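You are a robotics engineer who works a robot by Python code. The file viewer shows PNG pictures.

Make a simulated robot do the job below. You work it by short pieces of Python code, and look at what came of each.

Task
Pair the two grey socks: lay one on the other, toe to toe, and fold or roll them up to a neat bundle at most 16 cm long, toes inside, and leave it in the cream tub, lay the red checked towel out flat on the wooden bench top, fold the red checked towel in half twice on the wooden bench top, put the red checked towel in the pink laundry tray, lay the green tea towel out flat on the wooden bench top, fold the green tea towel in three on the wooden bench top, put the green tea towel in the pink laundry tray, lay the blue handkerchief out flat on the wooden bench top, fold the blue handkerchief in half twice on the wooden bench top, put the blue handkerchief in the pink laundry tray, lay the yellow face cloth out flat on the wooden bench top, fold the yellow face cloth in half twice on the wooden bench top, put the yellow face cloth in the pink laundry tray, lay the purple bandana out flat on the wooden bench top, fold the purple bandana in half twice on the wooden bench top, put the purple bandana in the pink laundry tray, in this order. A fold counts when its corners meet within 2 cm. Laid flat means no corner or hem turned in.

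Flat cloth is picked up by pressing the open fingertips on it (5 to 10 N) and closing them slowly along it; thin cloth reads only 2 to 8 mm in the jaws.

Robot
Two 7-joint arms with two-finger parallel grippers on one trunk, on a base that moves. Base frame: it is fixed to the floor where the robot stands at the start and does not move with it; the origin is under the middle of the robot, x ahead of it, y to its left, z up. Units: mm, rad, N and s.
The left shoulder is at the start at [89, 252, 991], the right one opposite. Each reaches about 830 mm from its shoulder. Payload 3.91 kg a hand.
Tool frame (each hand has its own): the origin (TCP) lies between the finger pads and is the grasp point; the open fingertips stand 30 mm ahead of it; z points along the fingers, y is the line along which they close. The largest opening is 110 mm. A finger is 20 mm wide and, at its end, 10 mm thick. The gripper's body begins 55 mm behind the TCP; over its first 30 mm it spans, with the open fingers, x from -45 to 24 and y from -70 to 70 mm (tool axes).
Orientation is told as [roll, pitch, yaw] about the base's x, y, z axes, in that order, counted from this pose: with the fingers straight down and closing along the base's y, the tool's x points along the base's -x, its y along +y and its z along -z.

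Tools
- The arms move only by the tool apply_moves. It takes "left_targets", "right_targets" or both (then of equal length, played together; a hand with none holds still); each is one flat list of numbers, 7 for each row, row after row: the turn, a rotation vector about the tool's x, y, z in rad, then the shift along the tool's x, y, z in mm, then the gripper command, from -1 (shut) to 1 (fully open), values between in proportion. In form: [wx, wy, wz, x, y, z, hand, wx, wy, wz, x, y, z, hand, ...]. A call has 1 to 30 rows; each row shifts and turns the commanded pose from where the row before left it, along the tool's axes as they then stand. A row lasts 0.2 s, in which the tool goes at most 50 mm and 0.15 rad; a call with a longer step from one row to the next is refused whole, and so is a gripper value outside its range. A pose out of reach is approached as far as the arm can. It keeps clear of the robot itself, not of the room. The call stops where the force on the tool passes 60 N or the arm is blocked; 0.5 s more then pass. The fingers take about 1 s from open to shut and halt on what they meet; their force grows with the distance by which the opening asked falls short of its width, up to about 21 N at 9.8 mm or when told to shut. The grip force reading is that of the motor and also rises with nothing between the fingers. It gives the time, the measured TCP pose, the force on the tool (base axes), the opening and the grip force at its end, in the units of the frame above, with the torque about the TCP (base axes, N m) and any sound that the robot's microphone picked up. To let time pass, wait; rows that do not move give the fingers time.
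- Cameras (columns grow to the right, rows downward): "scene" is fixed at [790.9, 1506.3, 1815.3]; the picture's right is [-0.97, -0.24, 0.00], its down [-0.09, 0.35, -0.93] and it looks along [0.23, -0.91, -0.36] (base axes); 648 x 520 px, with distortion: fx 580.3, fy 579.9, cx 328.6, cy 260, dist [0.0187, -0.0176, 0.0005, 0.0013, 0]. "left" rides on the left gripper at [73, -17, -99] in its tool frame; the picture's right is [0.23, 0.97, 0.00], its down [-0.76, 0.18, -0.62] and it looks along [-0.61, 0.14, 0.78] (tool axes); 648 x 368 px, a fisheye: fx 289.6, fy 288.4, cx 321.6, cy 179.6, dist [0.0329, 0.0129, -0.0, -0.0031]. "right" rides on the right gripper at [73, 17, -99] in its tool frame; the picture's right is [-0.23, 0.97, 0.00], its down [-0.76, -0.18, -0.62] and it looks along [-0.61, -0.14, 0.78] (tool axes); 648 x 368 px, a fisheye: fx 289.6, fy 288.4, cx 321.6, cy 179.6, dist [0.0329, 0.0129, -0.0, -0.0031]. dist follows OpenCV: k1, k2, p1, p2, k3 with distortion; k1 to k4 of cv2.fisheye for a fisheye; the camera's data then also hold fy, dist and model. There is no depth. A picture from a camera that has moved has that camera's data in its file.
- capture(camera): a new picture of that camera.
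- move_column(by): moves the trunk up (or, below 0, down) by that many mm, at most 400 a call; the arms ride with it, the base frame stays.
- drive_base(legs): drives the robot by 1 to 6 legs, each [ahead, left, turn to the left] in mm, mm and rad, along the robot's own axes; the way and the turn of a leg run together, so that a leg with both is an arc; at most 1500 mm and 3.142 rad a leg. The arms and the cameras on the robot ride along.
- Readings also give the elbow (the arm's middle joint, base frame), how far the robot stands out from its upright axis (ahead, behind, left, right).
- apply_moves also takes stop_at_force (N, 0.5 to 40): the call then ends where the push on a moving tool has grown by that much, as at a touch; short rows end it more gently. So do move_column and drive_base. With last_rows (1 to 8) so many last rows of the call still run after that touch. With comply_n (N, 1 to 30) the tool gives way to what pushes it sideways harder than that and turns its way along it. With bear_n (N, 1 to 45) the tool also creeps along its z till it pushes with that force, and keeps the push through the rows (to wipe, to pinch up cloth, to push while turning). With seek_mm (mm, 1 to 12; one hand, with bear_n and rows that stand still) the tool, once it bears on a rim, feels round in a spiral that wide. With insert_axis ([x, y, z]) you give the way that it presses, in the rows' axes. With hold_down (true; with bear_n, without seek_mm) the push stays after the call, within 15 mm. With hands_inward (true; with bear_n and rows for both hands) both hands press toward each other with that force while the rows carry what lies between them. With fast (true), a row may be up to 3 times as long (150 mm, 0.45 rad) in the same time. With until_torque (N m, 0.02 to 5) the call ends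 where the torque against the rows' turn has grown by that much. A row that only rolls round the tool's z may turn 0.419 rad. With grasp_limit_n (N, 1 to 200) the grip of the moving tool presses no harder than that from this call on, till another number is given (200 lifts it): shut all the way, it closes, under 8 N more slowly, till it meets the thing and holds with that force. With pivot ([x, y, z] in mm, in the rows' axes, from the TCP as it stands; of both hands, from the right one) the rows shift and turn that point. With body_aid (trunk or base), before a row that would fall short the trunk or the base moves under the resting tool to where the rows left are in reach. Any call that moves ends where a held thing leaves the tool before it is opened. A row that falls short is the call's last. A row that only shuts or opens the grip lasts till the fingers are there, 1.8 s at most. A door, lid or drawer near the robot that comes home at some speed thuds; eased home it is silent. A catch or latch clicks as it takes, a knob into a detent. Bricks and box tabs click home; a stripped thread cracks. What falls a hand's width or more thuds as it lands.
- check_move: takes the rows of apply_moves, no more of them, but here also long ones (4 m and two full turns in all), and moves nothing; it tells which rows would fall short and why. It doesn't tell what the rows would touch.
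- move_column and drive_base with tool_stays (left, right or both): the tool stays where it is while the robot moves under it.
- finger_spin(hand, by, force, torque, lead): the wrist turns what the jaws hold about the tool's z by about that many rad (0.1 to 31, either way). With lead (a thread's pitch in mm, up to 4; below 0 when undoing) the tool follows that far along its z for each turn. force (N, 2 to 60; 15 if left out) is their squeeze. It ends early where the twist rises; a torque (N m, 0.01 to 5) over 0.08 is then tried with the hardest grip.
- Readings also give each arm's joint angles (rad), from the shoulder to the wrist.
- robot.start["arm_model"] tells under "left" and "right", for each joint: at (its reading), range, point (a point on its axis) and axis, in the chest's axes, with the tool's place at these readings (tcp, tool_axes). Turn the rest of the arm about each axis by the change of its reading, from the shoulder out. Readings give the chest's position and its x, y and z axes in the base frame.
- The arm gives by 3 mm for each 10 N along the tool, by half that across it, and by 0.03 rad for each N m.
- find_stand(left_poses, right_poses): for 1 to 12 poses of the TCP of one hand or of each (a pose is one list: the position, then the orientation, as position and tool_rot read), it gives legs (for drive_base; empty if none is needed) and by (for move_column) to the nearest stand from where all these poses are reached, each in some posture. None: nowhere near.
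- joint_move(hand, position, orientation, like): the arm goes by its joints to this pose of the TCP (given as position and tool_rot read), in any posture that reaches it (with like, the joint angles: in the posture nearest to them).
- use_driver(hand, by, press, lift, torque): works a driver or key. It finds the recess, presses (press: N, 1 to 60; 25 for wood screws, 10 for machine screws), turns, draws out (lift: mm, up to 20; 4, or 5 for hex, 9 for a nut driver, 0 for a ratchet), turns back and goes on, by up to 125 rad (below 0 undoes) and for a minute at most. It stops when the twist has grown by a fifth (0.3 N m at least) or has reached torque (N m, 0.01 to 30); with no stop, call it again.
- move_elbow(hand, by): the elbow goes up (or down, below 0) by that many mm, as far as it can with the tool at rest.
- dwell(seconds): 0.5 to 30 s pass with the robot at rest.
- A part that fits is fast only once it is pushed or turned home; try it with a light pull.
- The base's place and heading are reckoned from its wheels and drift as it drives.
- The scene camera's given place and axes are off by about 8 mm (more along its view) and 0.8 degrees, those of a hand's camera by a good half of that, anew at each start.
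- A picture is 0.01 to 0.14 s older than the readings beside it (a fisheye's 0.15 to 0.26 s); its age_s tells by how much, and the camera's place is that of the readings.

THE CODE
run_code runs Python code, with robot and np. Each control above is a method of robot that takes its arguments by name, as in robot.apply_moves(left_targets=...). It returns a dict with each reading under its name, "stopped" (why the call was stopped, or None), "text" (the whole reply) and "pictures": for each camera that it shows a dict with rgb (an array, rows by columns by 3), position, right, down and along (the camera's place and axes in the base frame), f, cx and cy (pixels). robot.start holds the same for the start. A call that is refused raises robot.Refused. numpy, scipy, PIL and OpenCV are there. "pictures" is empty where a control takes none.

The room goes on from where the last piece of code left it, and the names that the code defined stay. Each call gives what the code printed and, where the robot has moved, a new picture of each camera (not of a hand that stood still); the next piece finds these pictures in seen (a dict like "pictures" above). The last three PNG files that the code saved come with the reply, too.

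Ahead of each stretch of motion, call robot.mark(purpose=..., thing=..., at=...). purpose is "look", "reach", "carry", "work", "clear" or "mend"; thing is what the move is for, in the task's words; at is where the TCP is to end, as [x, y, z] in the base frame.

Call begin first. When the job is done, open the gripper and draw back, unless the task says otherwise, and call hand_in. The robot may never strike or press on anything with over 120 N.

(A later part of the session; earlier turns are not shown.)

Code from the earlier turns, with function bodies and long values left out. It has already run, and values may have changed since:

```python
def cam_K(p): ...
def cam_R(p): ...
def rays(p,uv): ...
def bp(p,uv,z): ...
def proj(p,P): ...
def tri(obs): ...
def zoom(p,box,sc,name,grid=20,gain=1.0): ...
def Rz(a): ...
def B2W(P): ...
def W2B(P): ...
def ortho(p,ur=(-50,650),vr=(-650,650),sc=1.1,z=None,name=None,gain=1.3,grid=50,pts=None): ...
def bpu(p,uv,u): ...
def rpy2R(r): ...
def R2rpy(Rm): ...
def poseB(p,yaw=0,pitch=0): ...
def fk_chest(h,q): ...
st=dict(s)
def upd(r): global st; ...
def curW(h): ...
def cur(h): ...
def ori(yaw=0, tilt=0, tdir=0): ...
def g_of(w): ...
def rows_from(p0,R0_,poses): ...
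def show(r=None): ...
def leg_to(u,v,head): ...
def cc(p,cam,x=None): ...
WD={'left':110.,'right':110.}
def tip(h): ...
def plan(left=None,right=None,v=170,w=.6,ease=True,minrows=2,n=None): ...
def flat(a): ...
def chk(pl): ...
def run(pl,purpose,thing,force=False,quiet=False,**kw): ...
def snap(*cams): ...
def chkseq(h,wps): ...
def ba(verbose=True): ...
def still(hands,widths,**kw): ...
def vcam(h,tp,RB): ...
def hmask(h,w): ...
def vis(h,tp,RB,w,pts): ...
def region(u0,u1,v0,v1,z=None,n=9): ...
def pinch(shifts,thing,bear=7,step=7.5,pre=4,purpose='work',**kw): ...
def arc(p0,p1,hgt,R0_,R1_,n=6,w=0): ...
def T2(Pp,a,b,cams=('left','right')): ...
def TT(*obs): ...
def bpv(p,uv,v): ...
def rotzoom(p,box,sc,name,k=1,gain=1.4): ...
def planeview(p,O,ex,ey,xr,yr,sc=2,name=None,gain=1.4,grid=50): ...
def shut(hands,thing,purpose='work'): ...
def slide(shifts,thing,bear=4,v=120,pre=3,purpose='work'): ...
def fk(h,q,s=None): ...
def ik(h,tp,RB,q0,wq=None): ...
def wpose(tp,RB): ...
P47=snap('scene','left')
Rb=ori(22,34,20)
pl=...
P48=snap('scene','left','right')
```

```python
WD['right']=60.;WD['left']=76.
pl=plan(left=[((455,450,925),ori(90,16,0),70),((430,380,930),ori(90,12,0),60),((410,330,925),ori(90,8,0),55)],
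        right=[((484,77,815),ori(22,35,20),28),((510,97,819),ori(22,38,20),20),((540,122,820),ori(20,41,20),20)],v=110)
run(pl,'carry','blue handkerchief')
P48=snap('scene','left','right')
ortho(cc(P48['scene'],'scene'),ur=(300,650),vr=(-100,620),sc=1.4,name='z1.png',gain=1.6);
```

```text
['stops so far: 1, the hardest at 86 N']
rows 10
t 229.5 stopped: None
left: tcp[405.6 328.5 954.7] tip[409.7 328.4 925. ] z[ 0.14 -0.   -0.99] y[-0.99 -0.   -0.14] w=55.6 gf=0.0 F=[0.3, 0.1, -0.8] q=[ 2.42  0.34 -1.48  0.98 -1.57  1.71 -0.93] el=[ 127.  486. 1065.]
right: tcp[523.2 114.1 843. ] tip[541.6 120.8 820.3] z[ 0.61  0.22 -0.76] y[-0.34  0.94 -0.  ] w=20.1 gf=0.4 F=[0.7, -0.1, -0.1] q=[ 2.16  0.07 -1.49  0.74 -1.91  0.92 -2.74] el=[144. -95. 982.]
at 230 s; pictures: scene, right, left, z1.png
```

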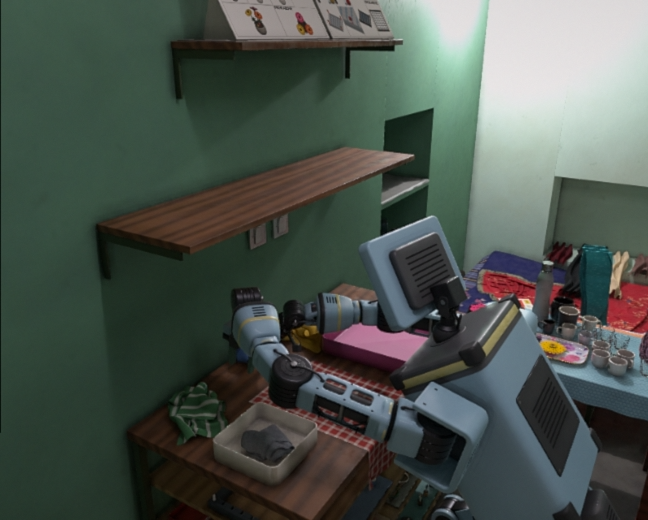

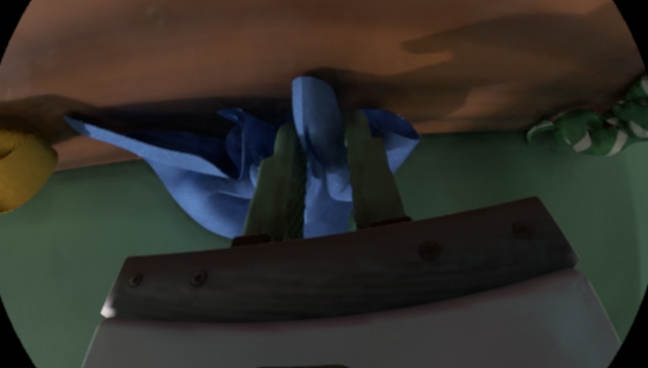

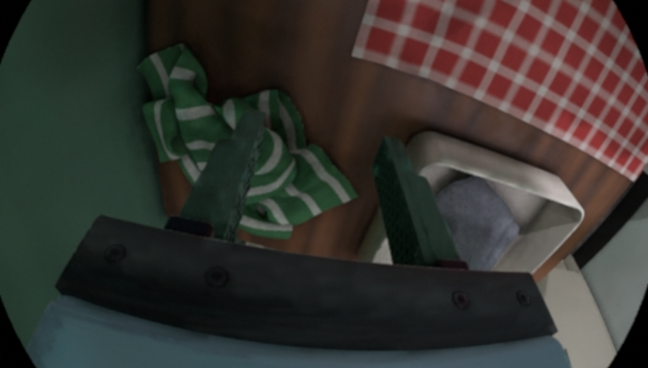

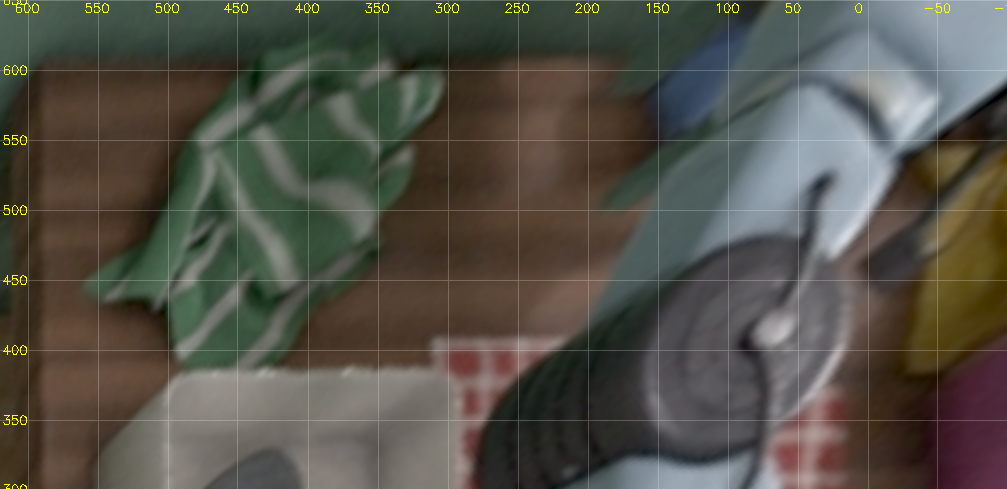

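```python
pl=plan(right=[((552,128,821),ori(20,44,20),22),((552,128,821),ori(20,44,20),60)],v=100)
run(pl,'carry','blue handkerchief',quiet=True)
dL=np.array([.7071,.7071,0]);cL=np.array([408,311,0.])
RL=ori(135,20,-45);pL=cL-19*dL
pl=plan(left=[((405,320,915),ori(105,10,-20),50),((398,305,885),ori(125,16,-40),42),(pL+[0,0,850],RL,40)],
        right=[((510,112,850),ori(15,36,20),60),((440,95,900),ori(-35,15,20),48),((385,88,850),ori(-90,0,0),40)],v=170,w=.7)
run(pl,'reach','red checked towel')
P49=snap('scene','left','right')
ortho(cc(P49['right'],'right'),ur=(300,620),vr=(-80,240),sc=2.6,name='z1.png',gain=1.4,grid=20);
ortho(cc(P49['left'],'left'),ur=(300,520),vr=(200,420),sc=3.6,name='z2.png',gain=1.6,grid=20);
```

```text
['stops so far: 1, the hardest at 86 N']
['stops so far: 1, the hardest at 86 N']
rows 18
t 234.7 stopped: None
left: tcp[386.5 305.7 878. ] tip[393.7 298.4 849.8] z[ 0.24 -0.24 -0.94] y[-0.71 -0.7  -0.  ] w=40.6 gf=0.1 F=[-0.8, 0.6, -0.3] q=[ 2.25  0.55 -1.44  1.36 -1.57  1.38  0.02] el=[ 112.  550. 1007.]
right: tcp[383.8  90.4 880.3] tip[383.7  90.3 850.3] z[-0. -0. -1.] y[ 1. -0. -0.] w=41.0 gf=0.2 F=[-0.1, 0.2, -0.6] q=[ 2.27  0.08 -1.4   0.84 -1.63  1.75 -0.81] el=[ 145.  -98. 1017.]
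at 235 s; pictures: scene, right, left, z1.png, z2.png
```

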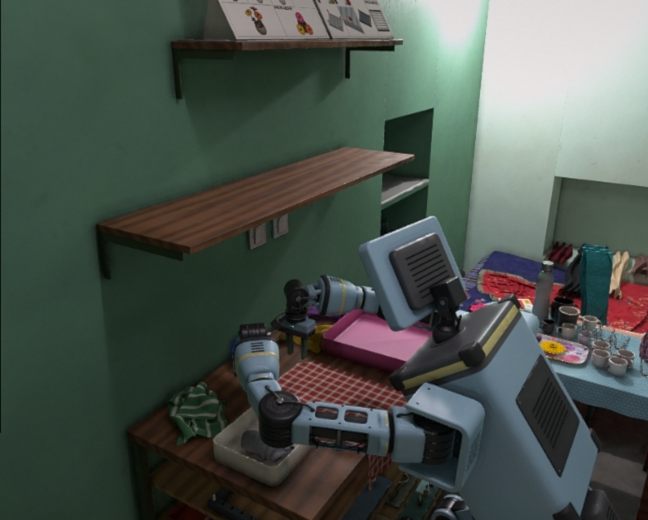

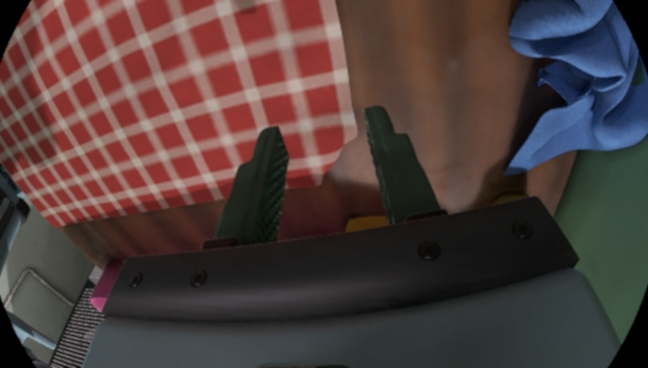

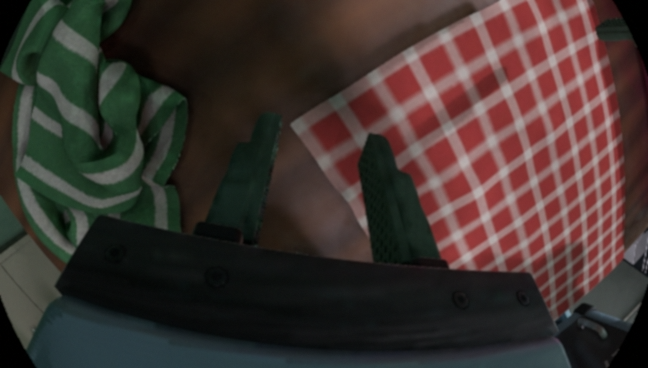

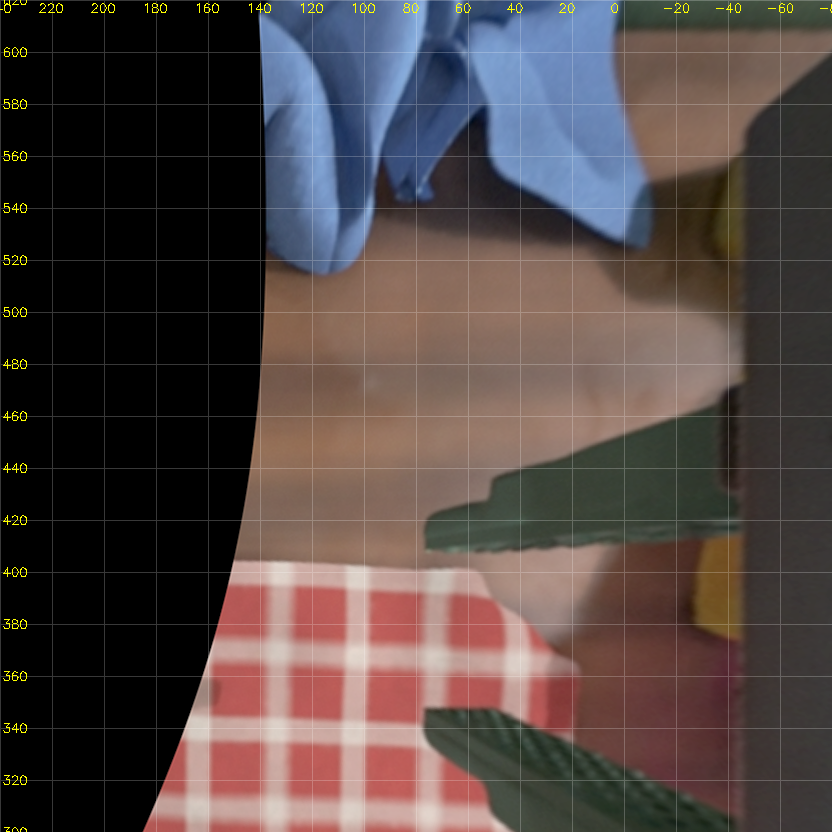

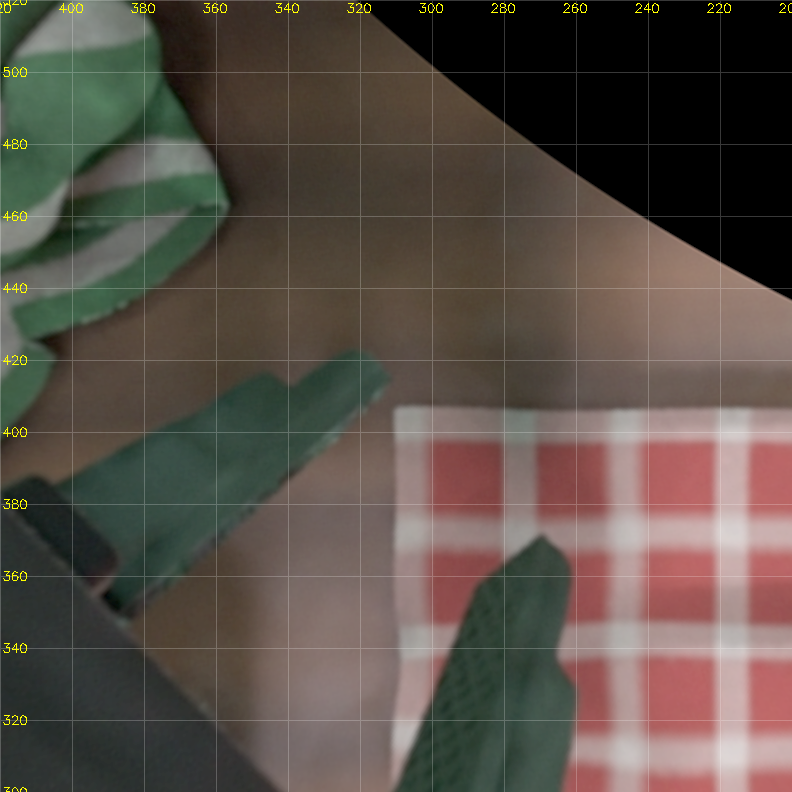

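```python
_run0=run
pl=plan(left=[((398,290.5,810),RL,40)],right=[((384,88,807),ori(-90,0,0),40)],v=110)
run(pl,'reach','red checked towel',quiet=True)
pinch({'left':-20*dL,'right':(-20,0,0)},'red checked towel')
P50=snap('left','right')
```

```text
['stops so far: 1, the hardest at 86 N']
['stops so far: 1, the hardest at 86 N']
t 238.3 stopped: None
left: tcp[382.3 281.8 832.1] tip[389.7 274.5 804. ] z[ 0.25 -0.24 -0.94] y[-0.7  -0.71 -0.  ] w=2.0 gf=12.9 F=[1.8, 0.9, 7.9] q=[ 2.18  0.52 -1.47  1.39 -1.64  1.3   0.09] el=[116. 540. 988.]
right: tcp[363.5  88.3 831.5] tip[363.7  88.5 801.5] z[ 0.01  0.01 -1.  ] y[1.   0.   0.01] w=2.7 gf=20.9 F=[2.1, -0.4, 8.0] q=[ 2.18  0.17 -1.43  1.05 -1.66  1.68 -0.7 ] el=[ 147. -130.  991.]
at 239 s; pictures: scene, right, left
```

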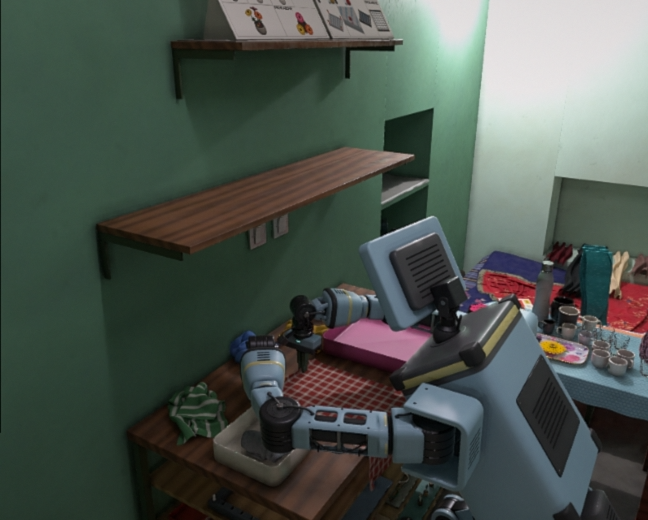

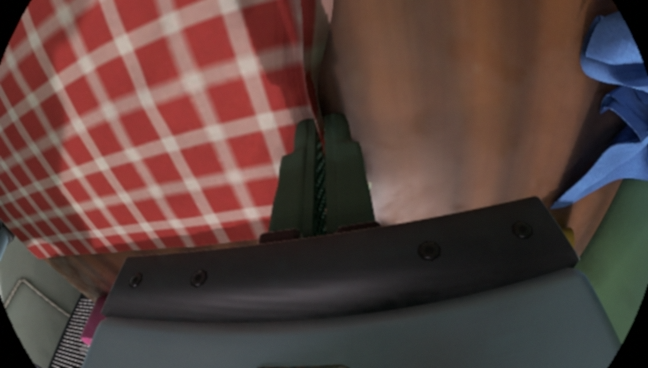

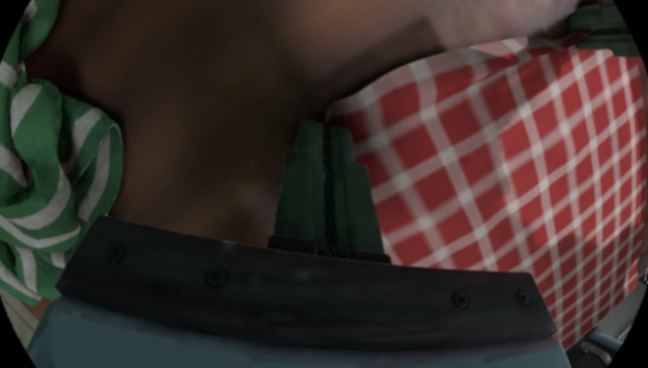

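```python
import builtins
def _quiet_print(*a,**k):
    if len(a)==1 and isinstance(a[0],list) and all(isinstance(x,str) for x in a[0]):
        l=[x for x in a[0] if not x.startswith('stops so far')]
        if not l: return
        a=(l,)
    builtins.print(*a,**k)
print=_quiet_print
pl=plan(left=[((396,276,835),RL),((430,277,850),ori(135,23,-45)),((486,277,850),ori(135,27,-45))],
        right=[((370,88,835),ori(-90,2,10)),((404,88,858),ori(-90,10,10)),((460,88,858),ori(-90,20,10))],v=90)
run(pl,'work','red checked towel')
P51=snap('scene','left','right')
ortho(cc(P51['scene'],'scene'),ur=(-100,650),vr=(-100,600),sc=1.3,name='z1.png',gain=1.5);
zoom(P51['right'],(150,0,450,260),3.5,'z2.png',gain=1.3)
```

```text
rows 9
t 241.1 stopped: None
left: tcp[474.4 285.8 873.1] tip[483.8 276.2 846.3] z[ 0.31 -0.32 -0.89] y[-0.71 -0.7   0.  ] w=2.0 gf=12.5 F=[0.1, 0.5, 0.2] q=[ 2.22  0.3  -1.38  0.85 -1.57  1.27 -0.26] el=[ 137.  473. 1001.]
right: tcp[452.1  84.5 882.3] tip[462.1  86.3 854.1] z[ 0.34  0.06 -0.94] y[ 0.94 -0.01  0.34] w=2.9 gf=20.5 F=[-0.2, -1.0, 0.2] q=[ 2.26  0.12 -1.42  0.87 -1.82  1.44 -0.82] el=[ 145. -115. 1013.]
at 242 s; pictures: scene, right, left, z1.png, z2.png
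```

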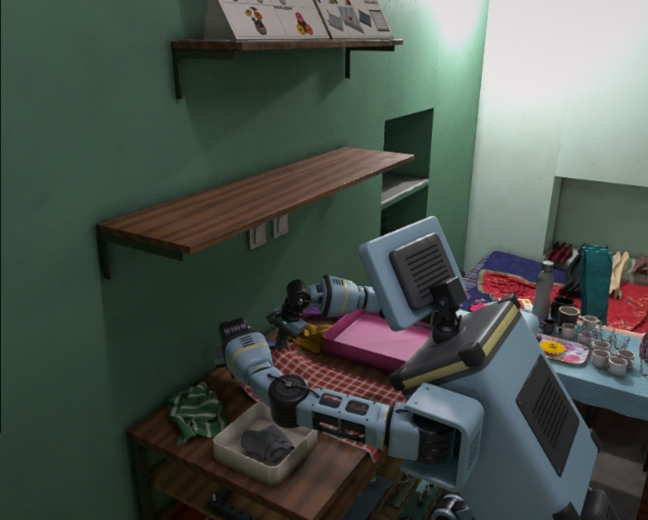

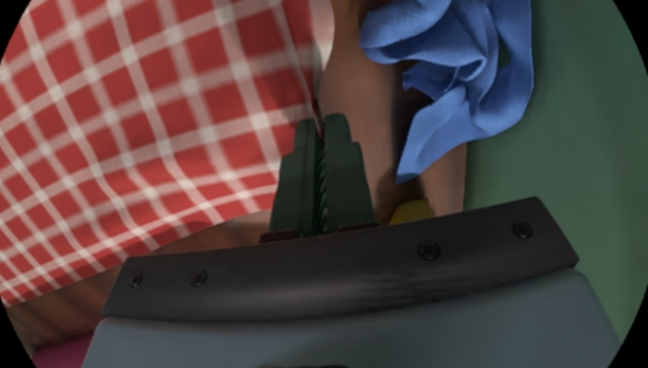

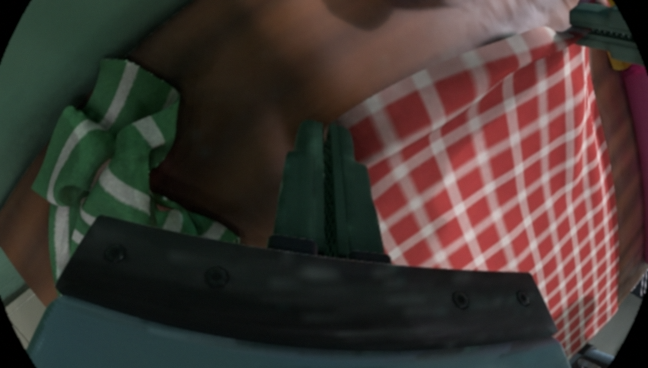

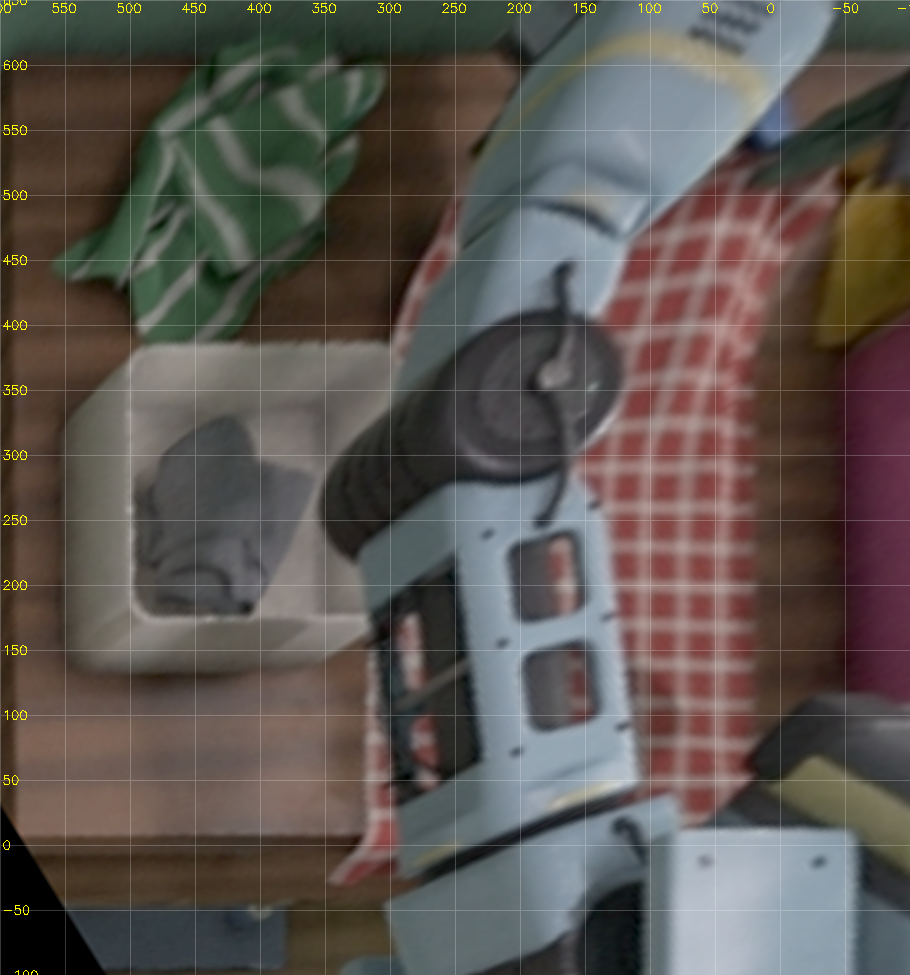

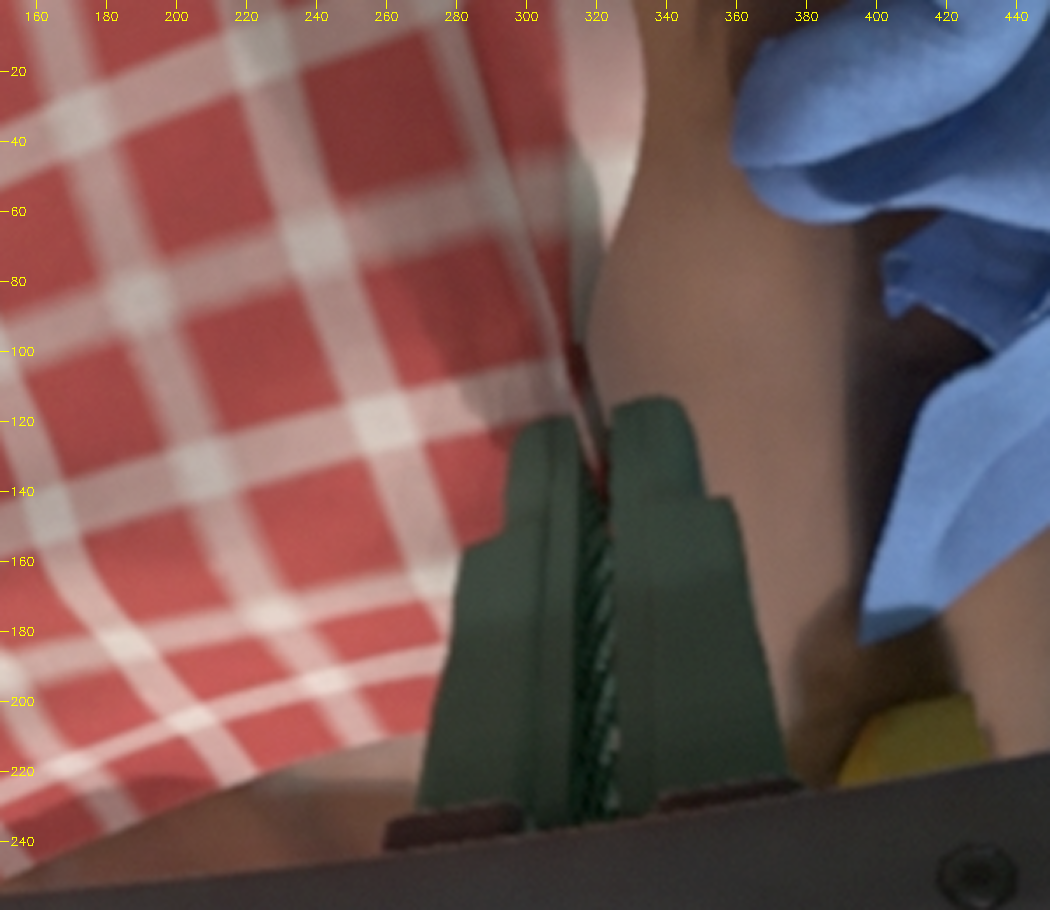

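```python
zoom(P51['scene'],(270,320,340,380),12,'z1.png',gain=1.5,grid=10)
zoom(P51['scene'],(335,420,405,480),12,'z2.png',gain=1.5,grid=10)
zoom(P51['left'],(500,0,648,120),7,'z3.png',gain=1.4,grid=20)
```

```text
at 242 s; pictures: z1.png, z2.png, z3.png
```

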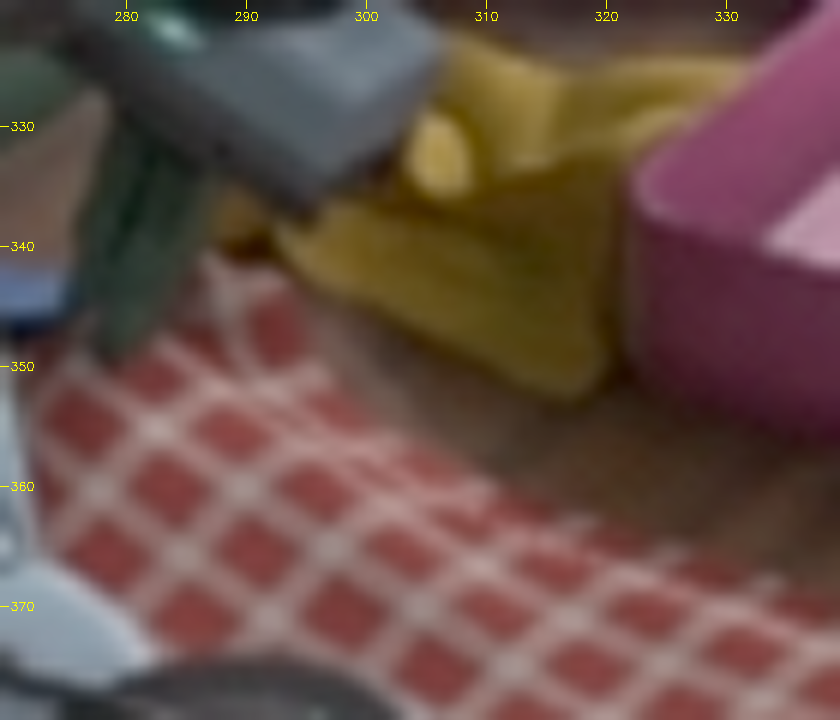

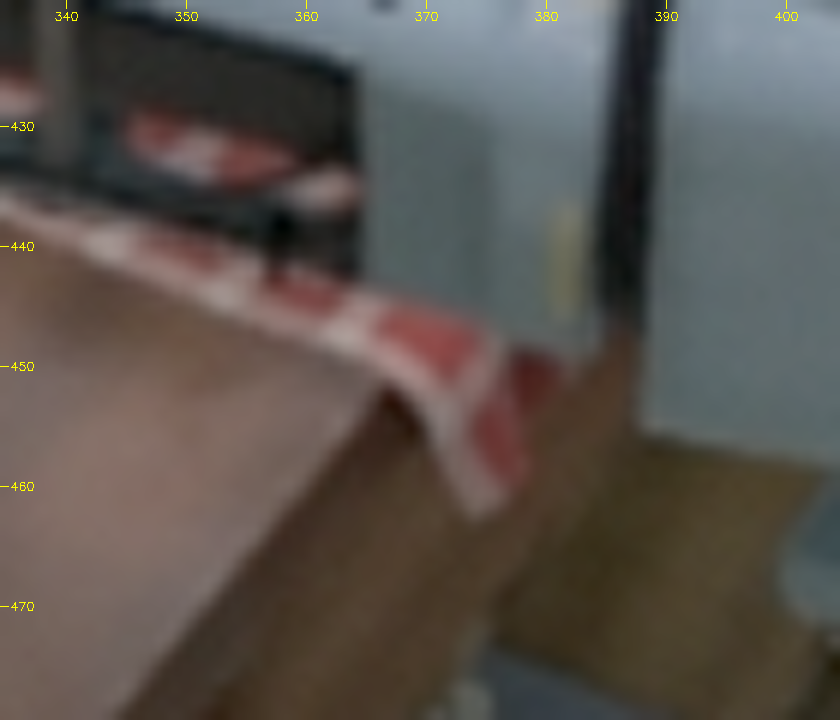

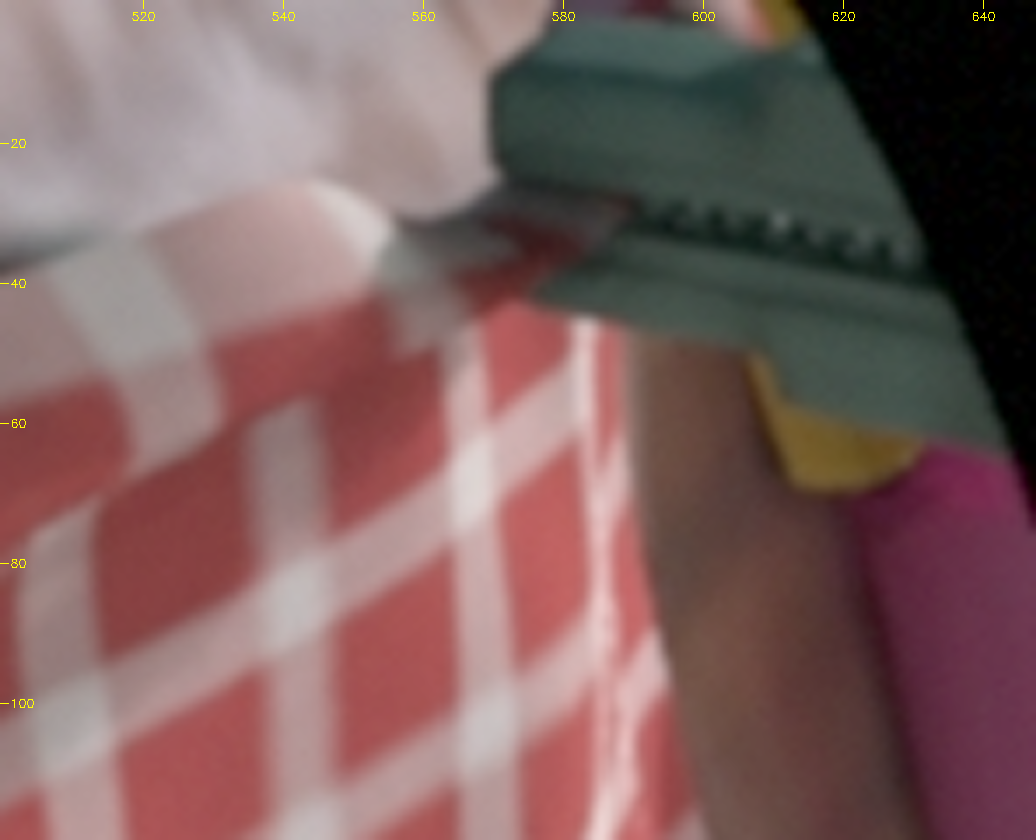

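```python
pl=plan(left=[((515,277,838),ori(135,34,-42)),((535,277,812),ori(135,39,-38))],
        right=[((493,88,843),ori(-90,28,10)),((513,88,811),ori(-90,33,10))],v=70)
run(pl,'work','red checked towel')
P52=snap('scene','left','right')
zoom(P52['scene'],(335,420,405,480),12,'z2.png',gain=1.5,grid=10)
zoom(P52['scene'],(240,320,340,390),9,'z1.png',gain=1.5,grid=10)
```

```text
rows 7
t 244.4 stopped: None
left: tcp[520.9 288.9 834.5] tip[535.9 277.3 811.3] z[ 0.5  -0.39 -0.77] y[-0.68 -0.73 -0.08] w=2.0 gf=12.7 F=[0.6, -1.1, 0.2] q=[ 2.11  0.29 -1.34  0.76 -1.62  0.97 -0.38] el=[136. 468. 968.]
right: tcp[494.8  85.4 835.9] tip[510.9  88.2 810.7] z[ 0.54  0.09 -0.84] y[ 0.84 -0.02  0.54] w=2.9 gf=20.9 F=[-0.2, -0.1, 1.6] q=[ 2.17  0.13 -1.48  0.87 -1.98  1.14 -0.77] el=[ 148. -118.  984.]
at 244 s; pictures: scene, right, left, z2.png, z1.png
```

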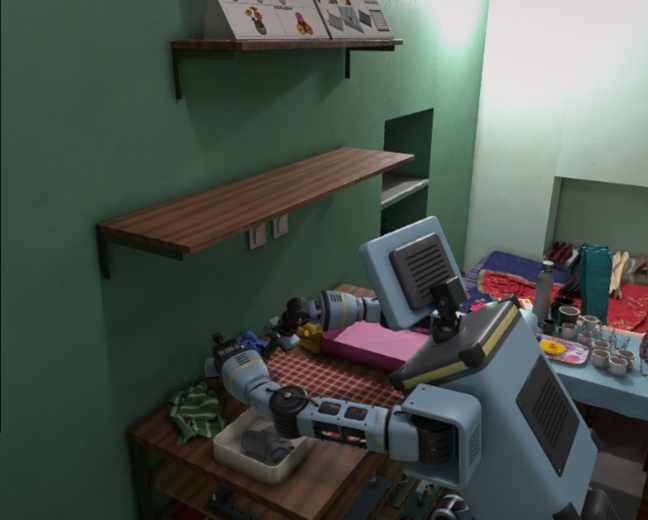

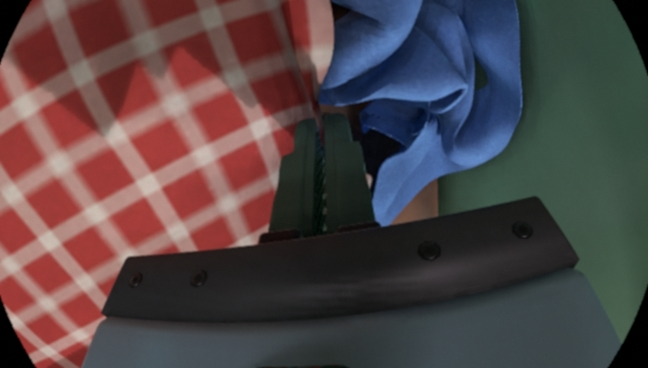

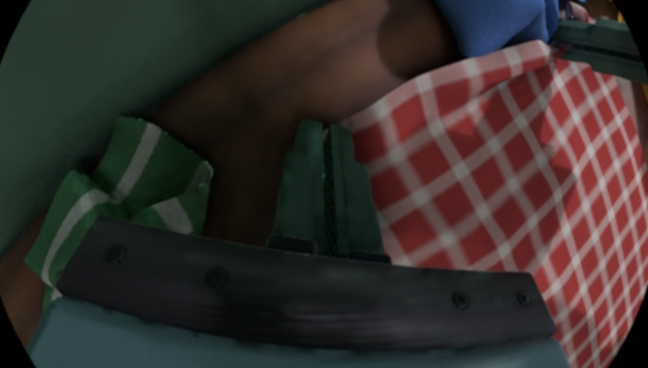

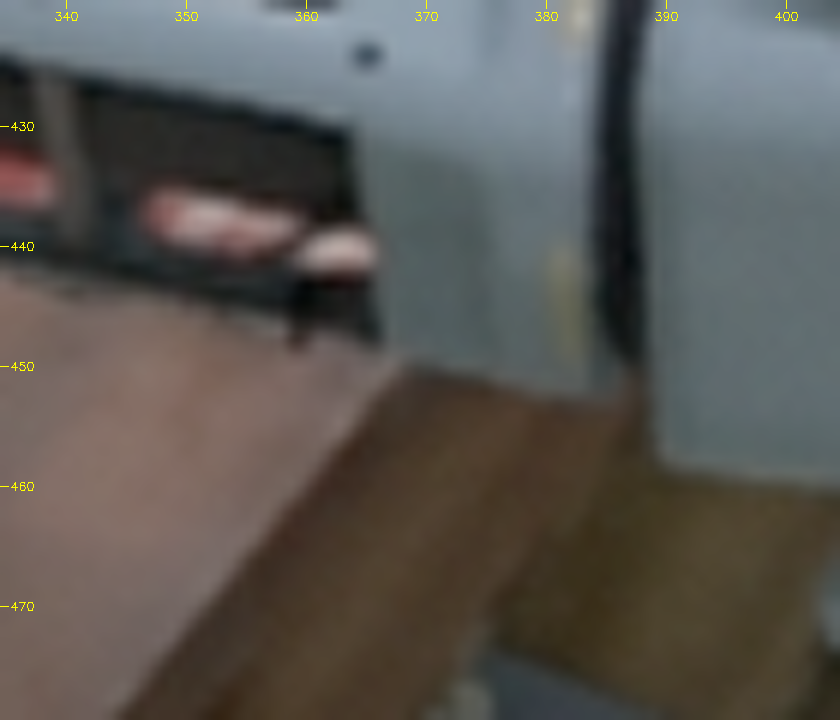

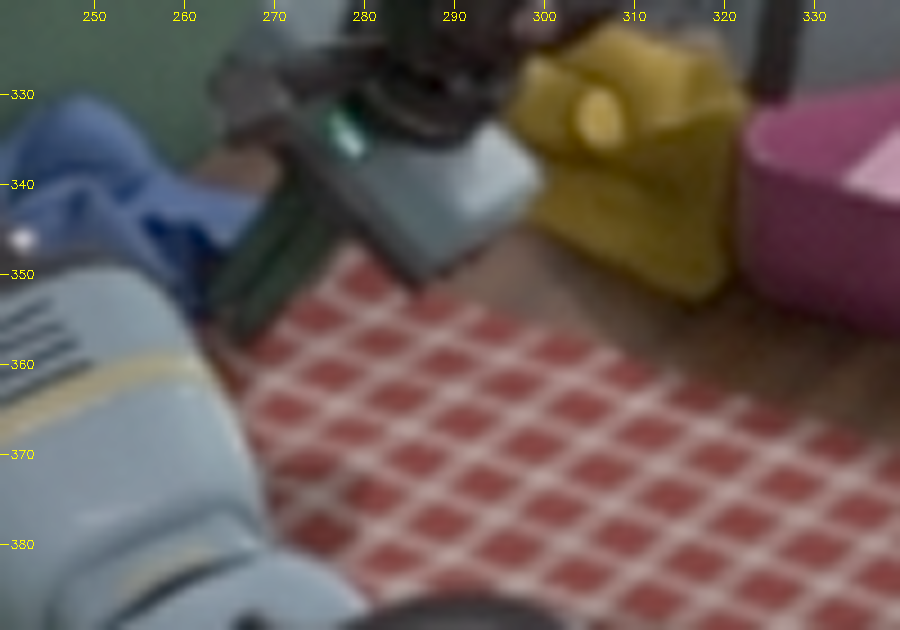

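```python
yl=-cur('left')[1][:,1];yr=cur('right')[1][:,1];tl=tip('left');tr=tip('right')
pl=plan(left=[(tl+20*yl+[0,0,1],None,42),(tl+20*yl+[-6,6,25],None,42),((520,300,870),ori(135,36,-43),42)],
        right=[(tr+21*yr+[0,0,1],None,44),(tr+21*yr+[-8,0,28],None,44),((500,62,880),ori(-112,33,28),42)],v=60,w=.6)
run(pl,'clear','red checked towel')
P53=snap('scene','left','right')
ortho(cc(P53['right'],'right'),ur=(380,620),vr=(-60,200),sc=3.2,name='z1.png',gain=1.4,grid=20);
ortho(cc(P53['left'],'left'),ur=(380,620),vr=(140,400),sc=3.2,name='z2.png',gain=1.6,grid=20);
```

```text
rows 10
t 246.9 stopped: None
left: tcp[508.5 312.  895.4] tip[521.2 300.1 871. ] z[ 0.43 -0.4  -0.81] y[-0.7  -0.71 -0.02] w=42.2 gf=0.0 F=[0.1, 0.0, -0.4] q=[ 2.21  0.31 -1.31  0.73 -1.55  1.17 -0.41] el=[ 136.  479. 1002.]
right: tcp[485.9  54.1 904.6] tip[500.3  61.8 879.4] z[ 0.48  0.26 -0.84] y[ 0.83 -0.43  0.35] w=42.6 gf=0.0 F=[-0.1, -0.3, 0.0] q=[ 2.21  0.26 -1.31  0.94 -1.82  1.22 -0.5 ] el=[ 141. -159. 1002.]
at 247 s; pictures: scene, right, left, z1.png, z2.png
```

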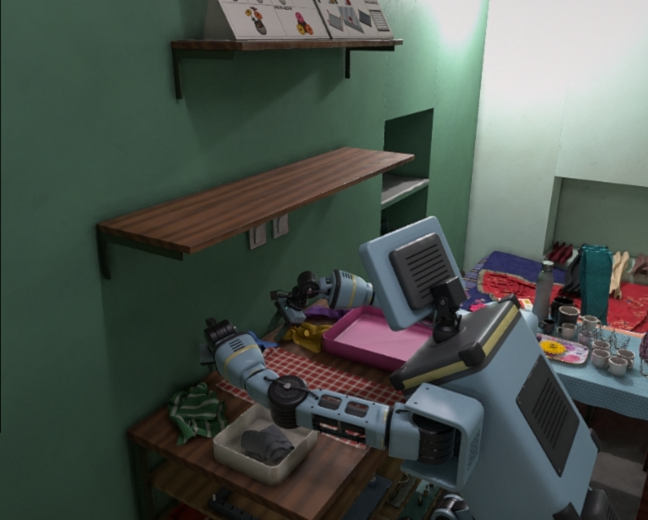

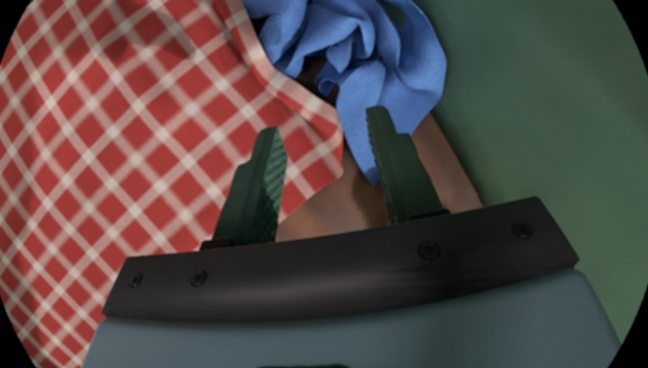

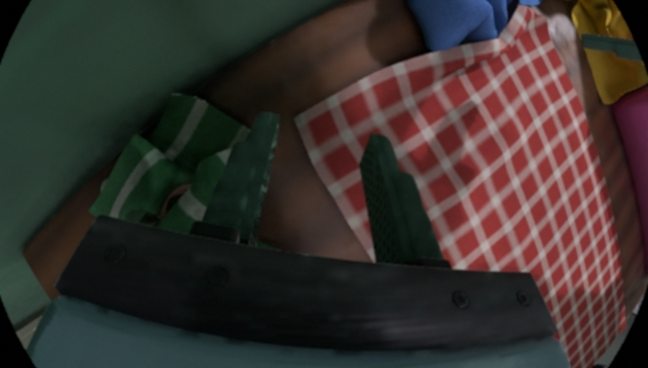

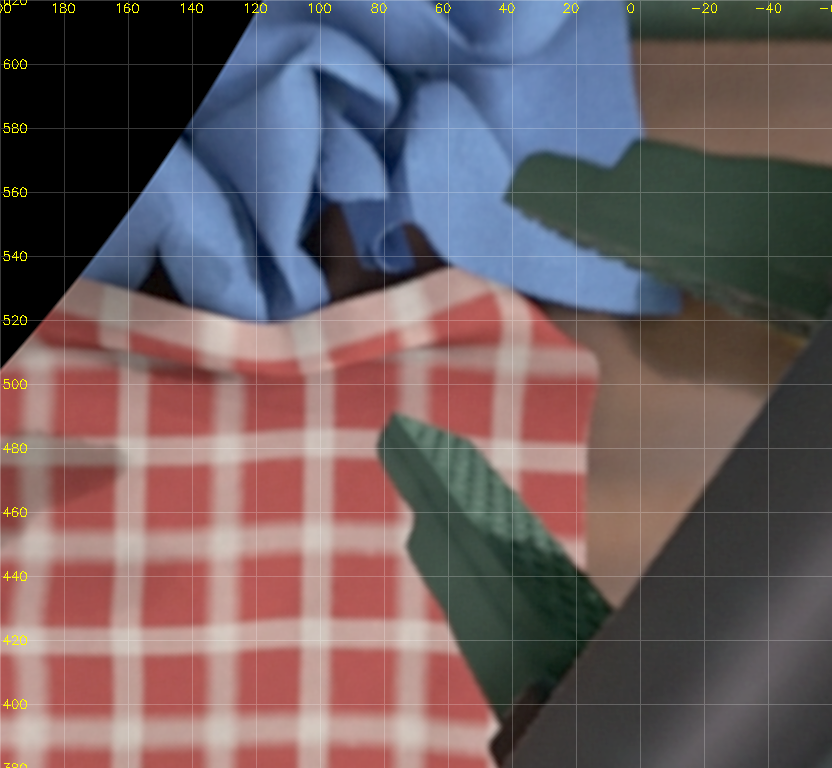

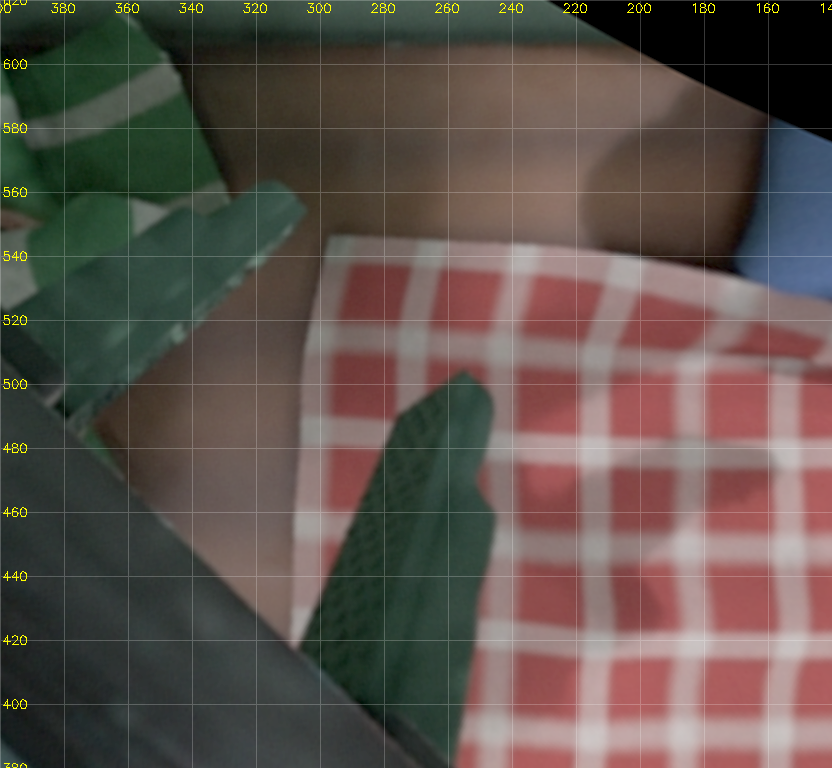

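```python
print(W2B(bp(cc(P53['scene'],'scene'),np.array([[365,447]]),802)).round())
Rb=ori(-163,45,17)
pl=plan(right=[((520,78,880),ori(-145,41,20),76),((548,90,850),Rb,80),((568,96,822),Rb,80)],v=130,w=.65)
P_,R_=fk('right',ik('right',(568,96,822),Rb,np.array(st['right_joint angles']))[0]);print(np.linalg.norm(P_[5]-P_[1]))
run(pl,'reach','blue handkerchief')
P54=snap('right')
robot.mark(purpose='reach',thing='blue handkerchief',at=flat(curW('right')[0]))
still(['right'],[45,12,0])
zoom(P54['right'],(120,0,520,280),2.5,'z1.png',gain=1.3)
```

```text
[[ 20. 309. 802.]]
625.3328566742567
rows 10
t 249.4 stopped: None
left: tcp[508.4 312.  895.2] tip[521.2 300.  870.8] z[ 0.43 -0.4  -0.81] y[-0.7  -0.71 -0.02] w=42.2 gf=0.0 F=[-0.6, -0.5, 0.9] q=[ 2.21  0.31 -1.31  0.73 -1.55  1.17 -0.41] el=[ 136.  479. 1002.]
right: tcp[547.4  88.1 842.7] tip[567.6  94.4 821.5] z[ 0.67  0.21 -0.71] y[ 0.3  -0.96 -0.  ] w=79.8 gf=0.2 F=[-0.5, 0.3, -0.6] q=[ 2.09  0.06 -1.29  0.65 -2.1   0.9   0.35] el=[145. -93. 964.]
t 252.5 stopped: None
left: tcp[508.3 312.1 895.2] tip[521.1 300.1 870.8] z[ 0.43 -0.4  -0.81] y[-0.7  -0.71 -0.02] w=42.2 gf=0.0 F=[0.3, -0.5, -0.2] q=[ 2.21  0.31 -1.31  0.73 -1.55  1.17 -0.41] el=[ 136.  479. 1002.]
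right: tcp[547.1  88.2 842.6] tip[567.3  94.4 821.4] z[ 0.67  0.21 -0.71] y[ 0.3  -0.96 -0.  ] w=4.0 gf=20.7 F=[0.3, -0.6, 2.0] q=[ 2.09  0.06 -1.29  0.66 -2.1   0.9   0.35] el=[146. -93. 962.]
at 253 s; pictures: scene, right, z1.png
```

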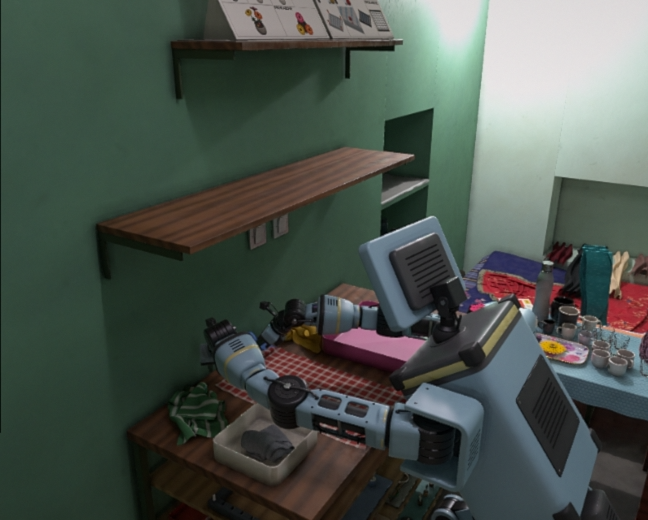

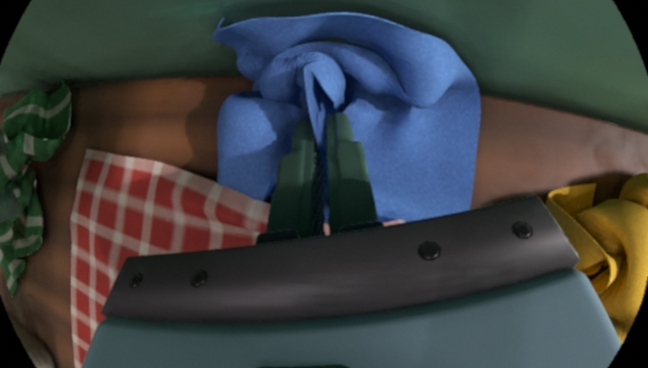

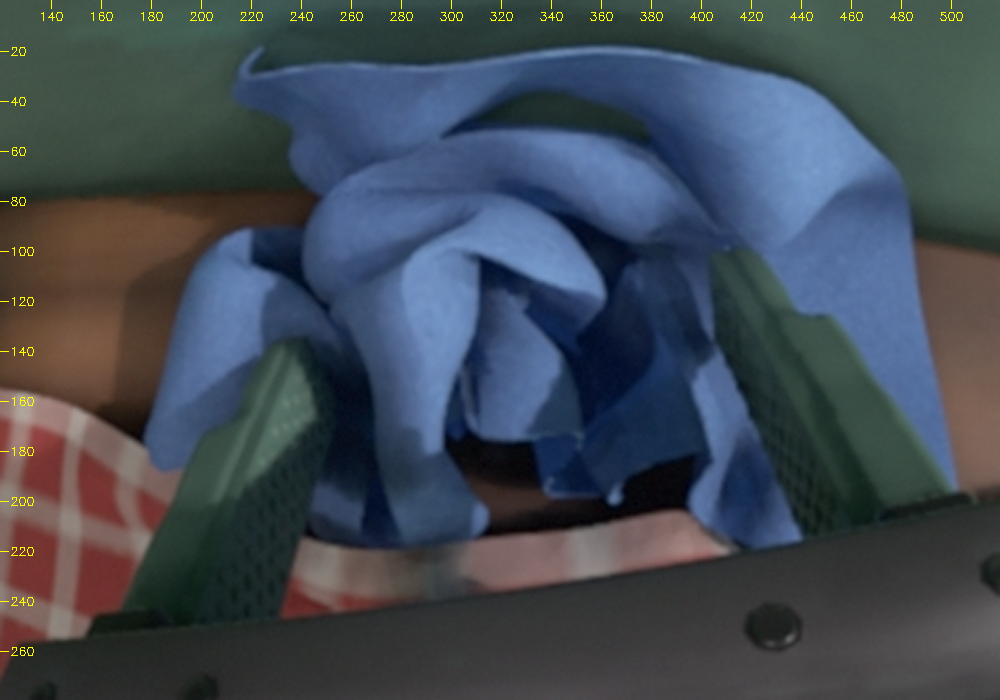

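```python
pl=plan(right=[((567,92,920),ori(-163,48,17)),((552,80,1040),ori(-163,54,15)),((520,50,1120),ori(-163,56,10))],v=200,w=.6)
run(pl,'carry','blue handkerchief')
P55=snap('scene','left')
zoom(P55['scene'],(200,220,400,420),4.5,'z1.png',gain=1.5)
ortho(cc(P55['left'],'left'),ur=(380,620),vr=(-60,340),sc=2.4,name='z2.png',gain=1.6,grid=20);
```

```text
rows 10
t 255.0 stopped: None
left: tcp[508.4 312.1 895. ] tip[521.2 300.2 870.6] z[ 0.43 -0.4  -0.81] y[-0.7  -0.71 -0.02] w=42.2 gf=0.2 F=[-0.3, 0.4, 0.2] q=[ 2.21  0.31 -1.31  0.73 -1.55  1.17 -0.41] el=[ 136.  479. 1002.]
right: tcp[ 495.5   48.8 1138.3] tip[ 520.    53.  1121.5] z[ 0.82  0.14 -0.56] y[ 0.24 -0.97  0.11] w=4.0 gf=21.5 F=[0.1, 0.6, -0.3] q=[ 2.5   0.21 -1.23  0.93 -2.09  1.23  0.43] el=[ 126. -147. 1097.]
at 255 s; pictures: scene, right, z1.png, z2.png
```

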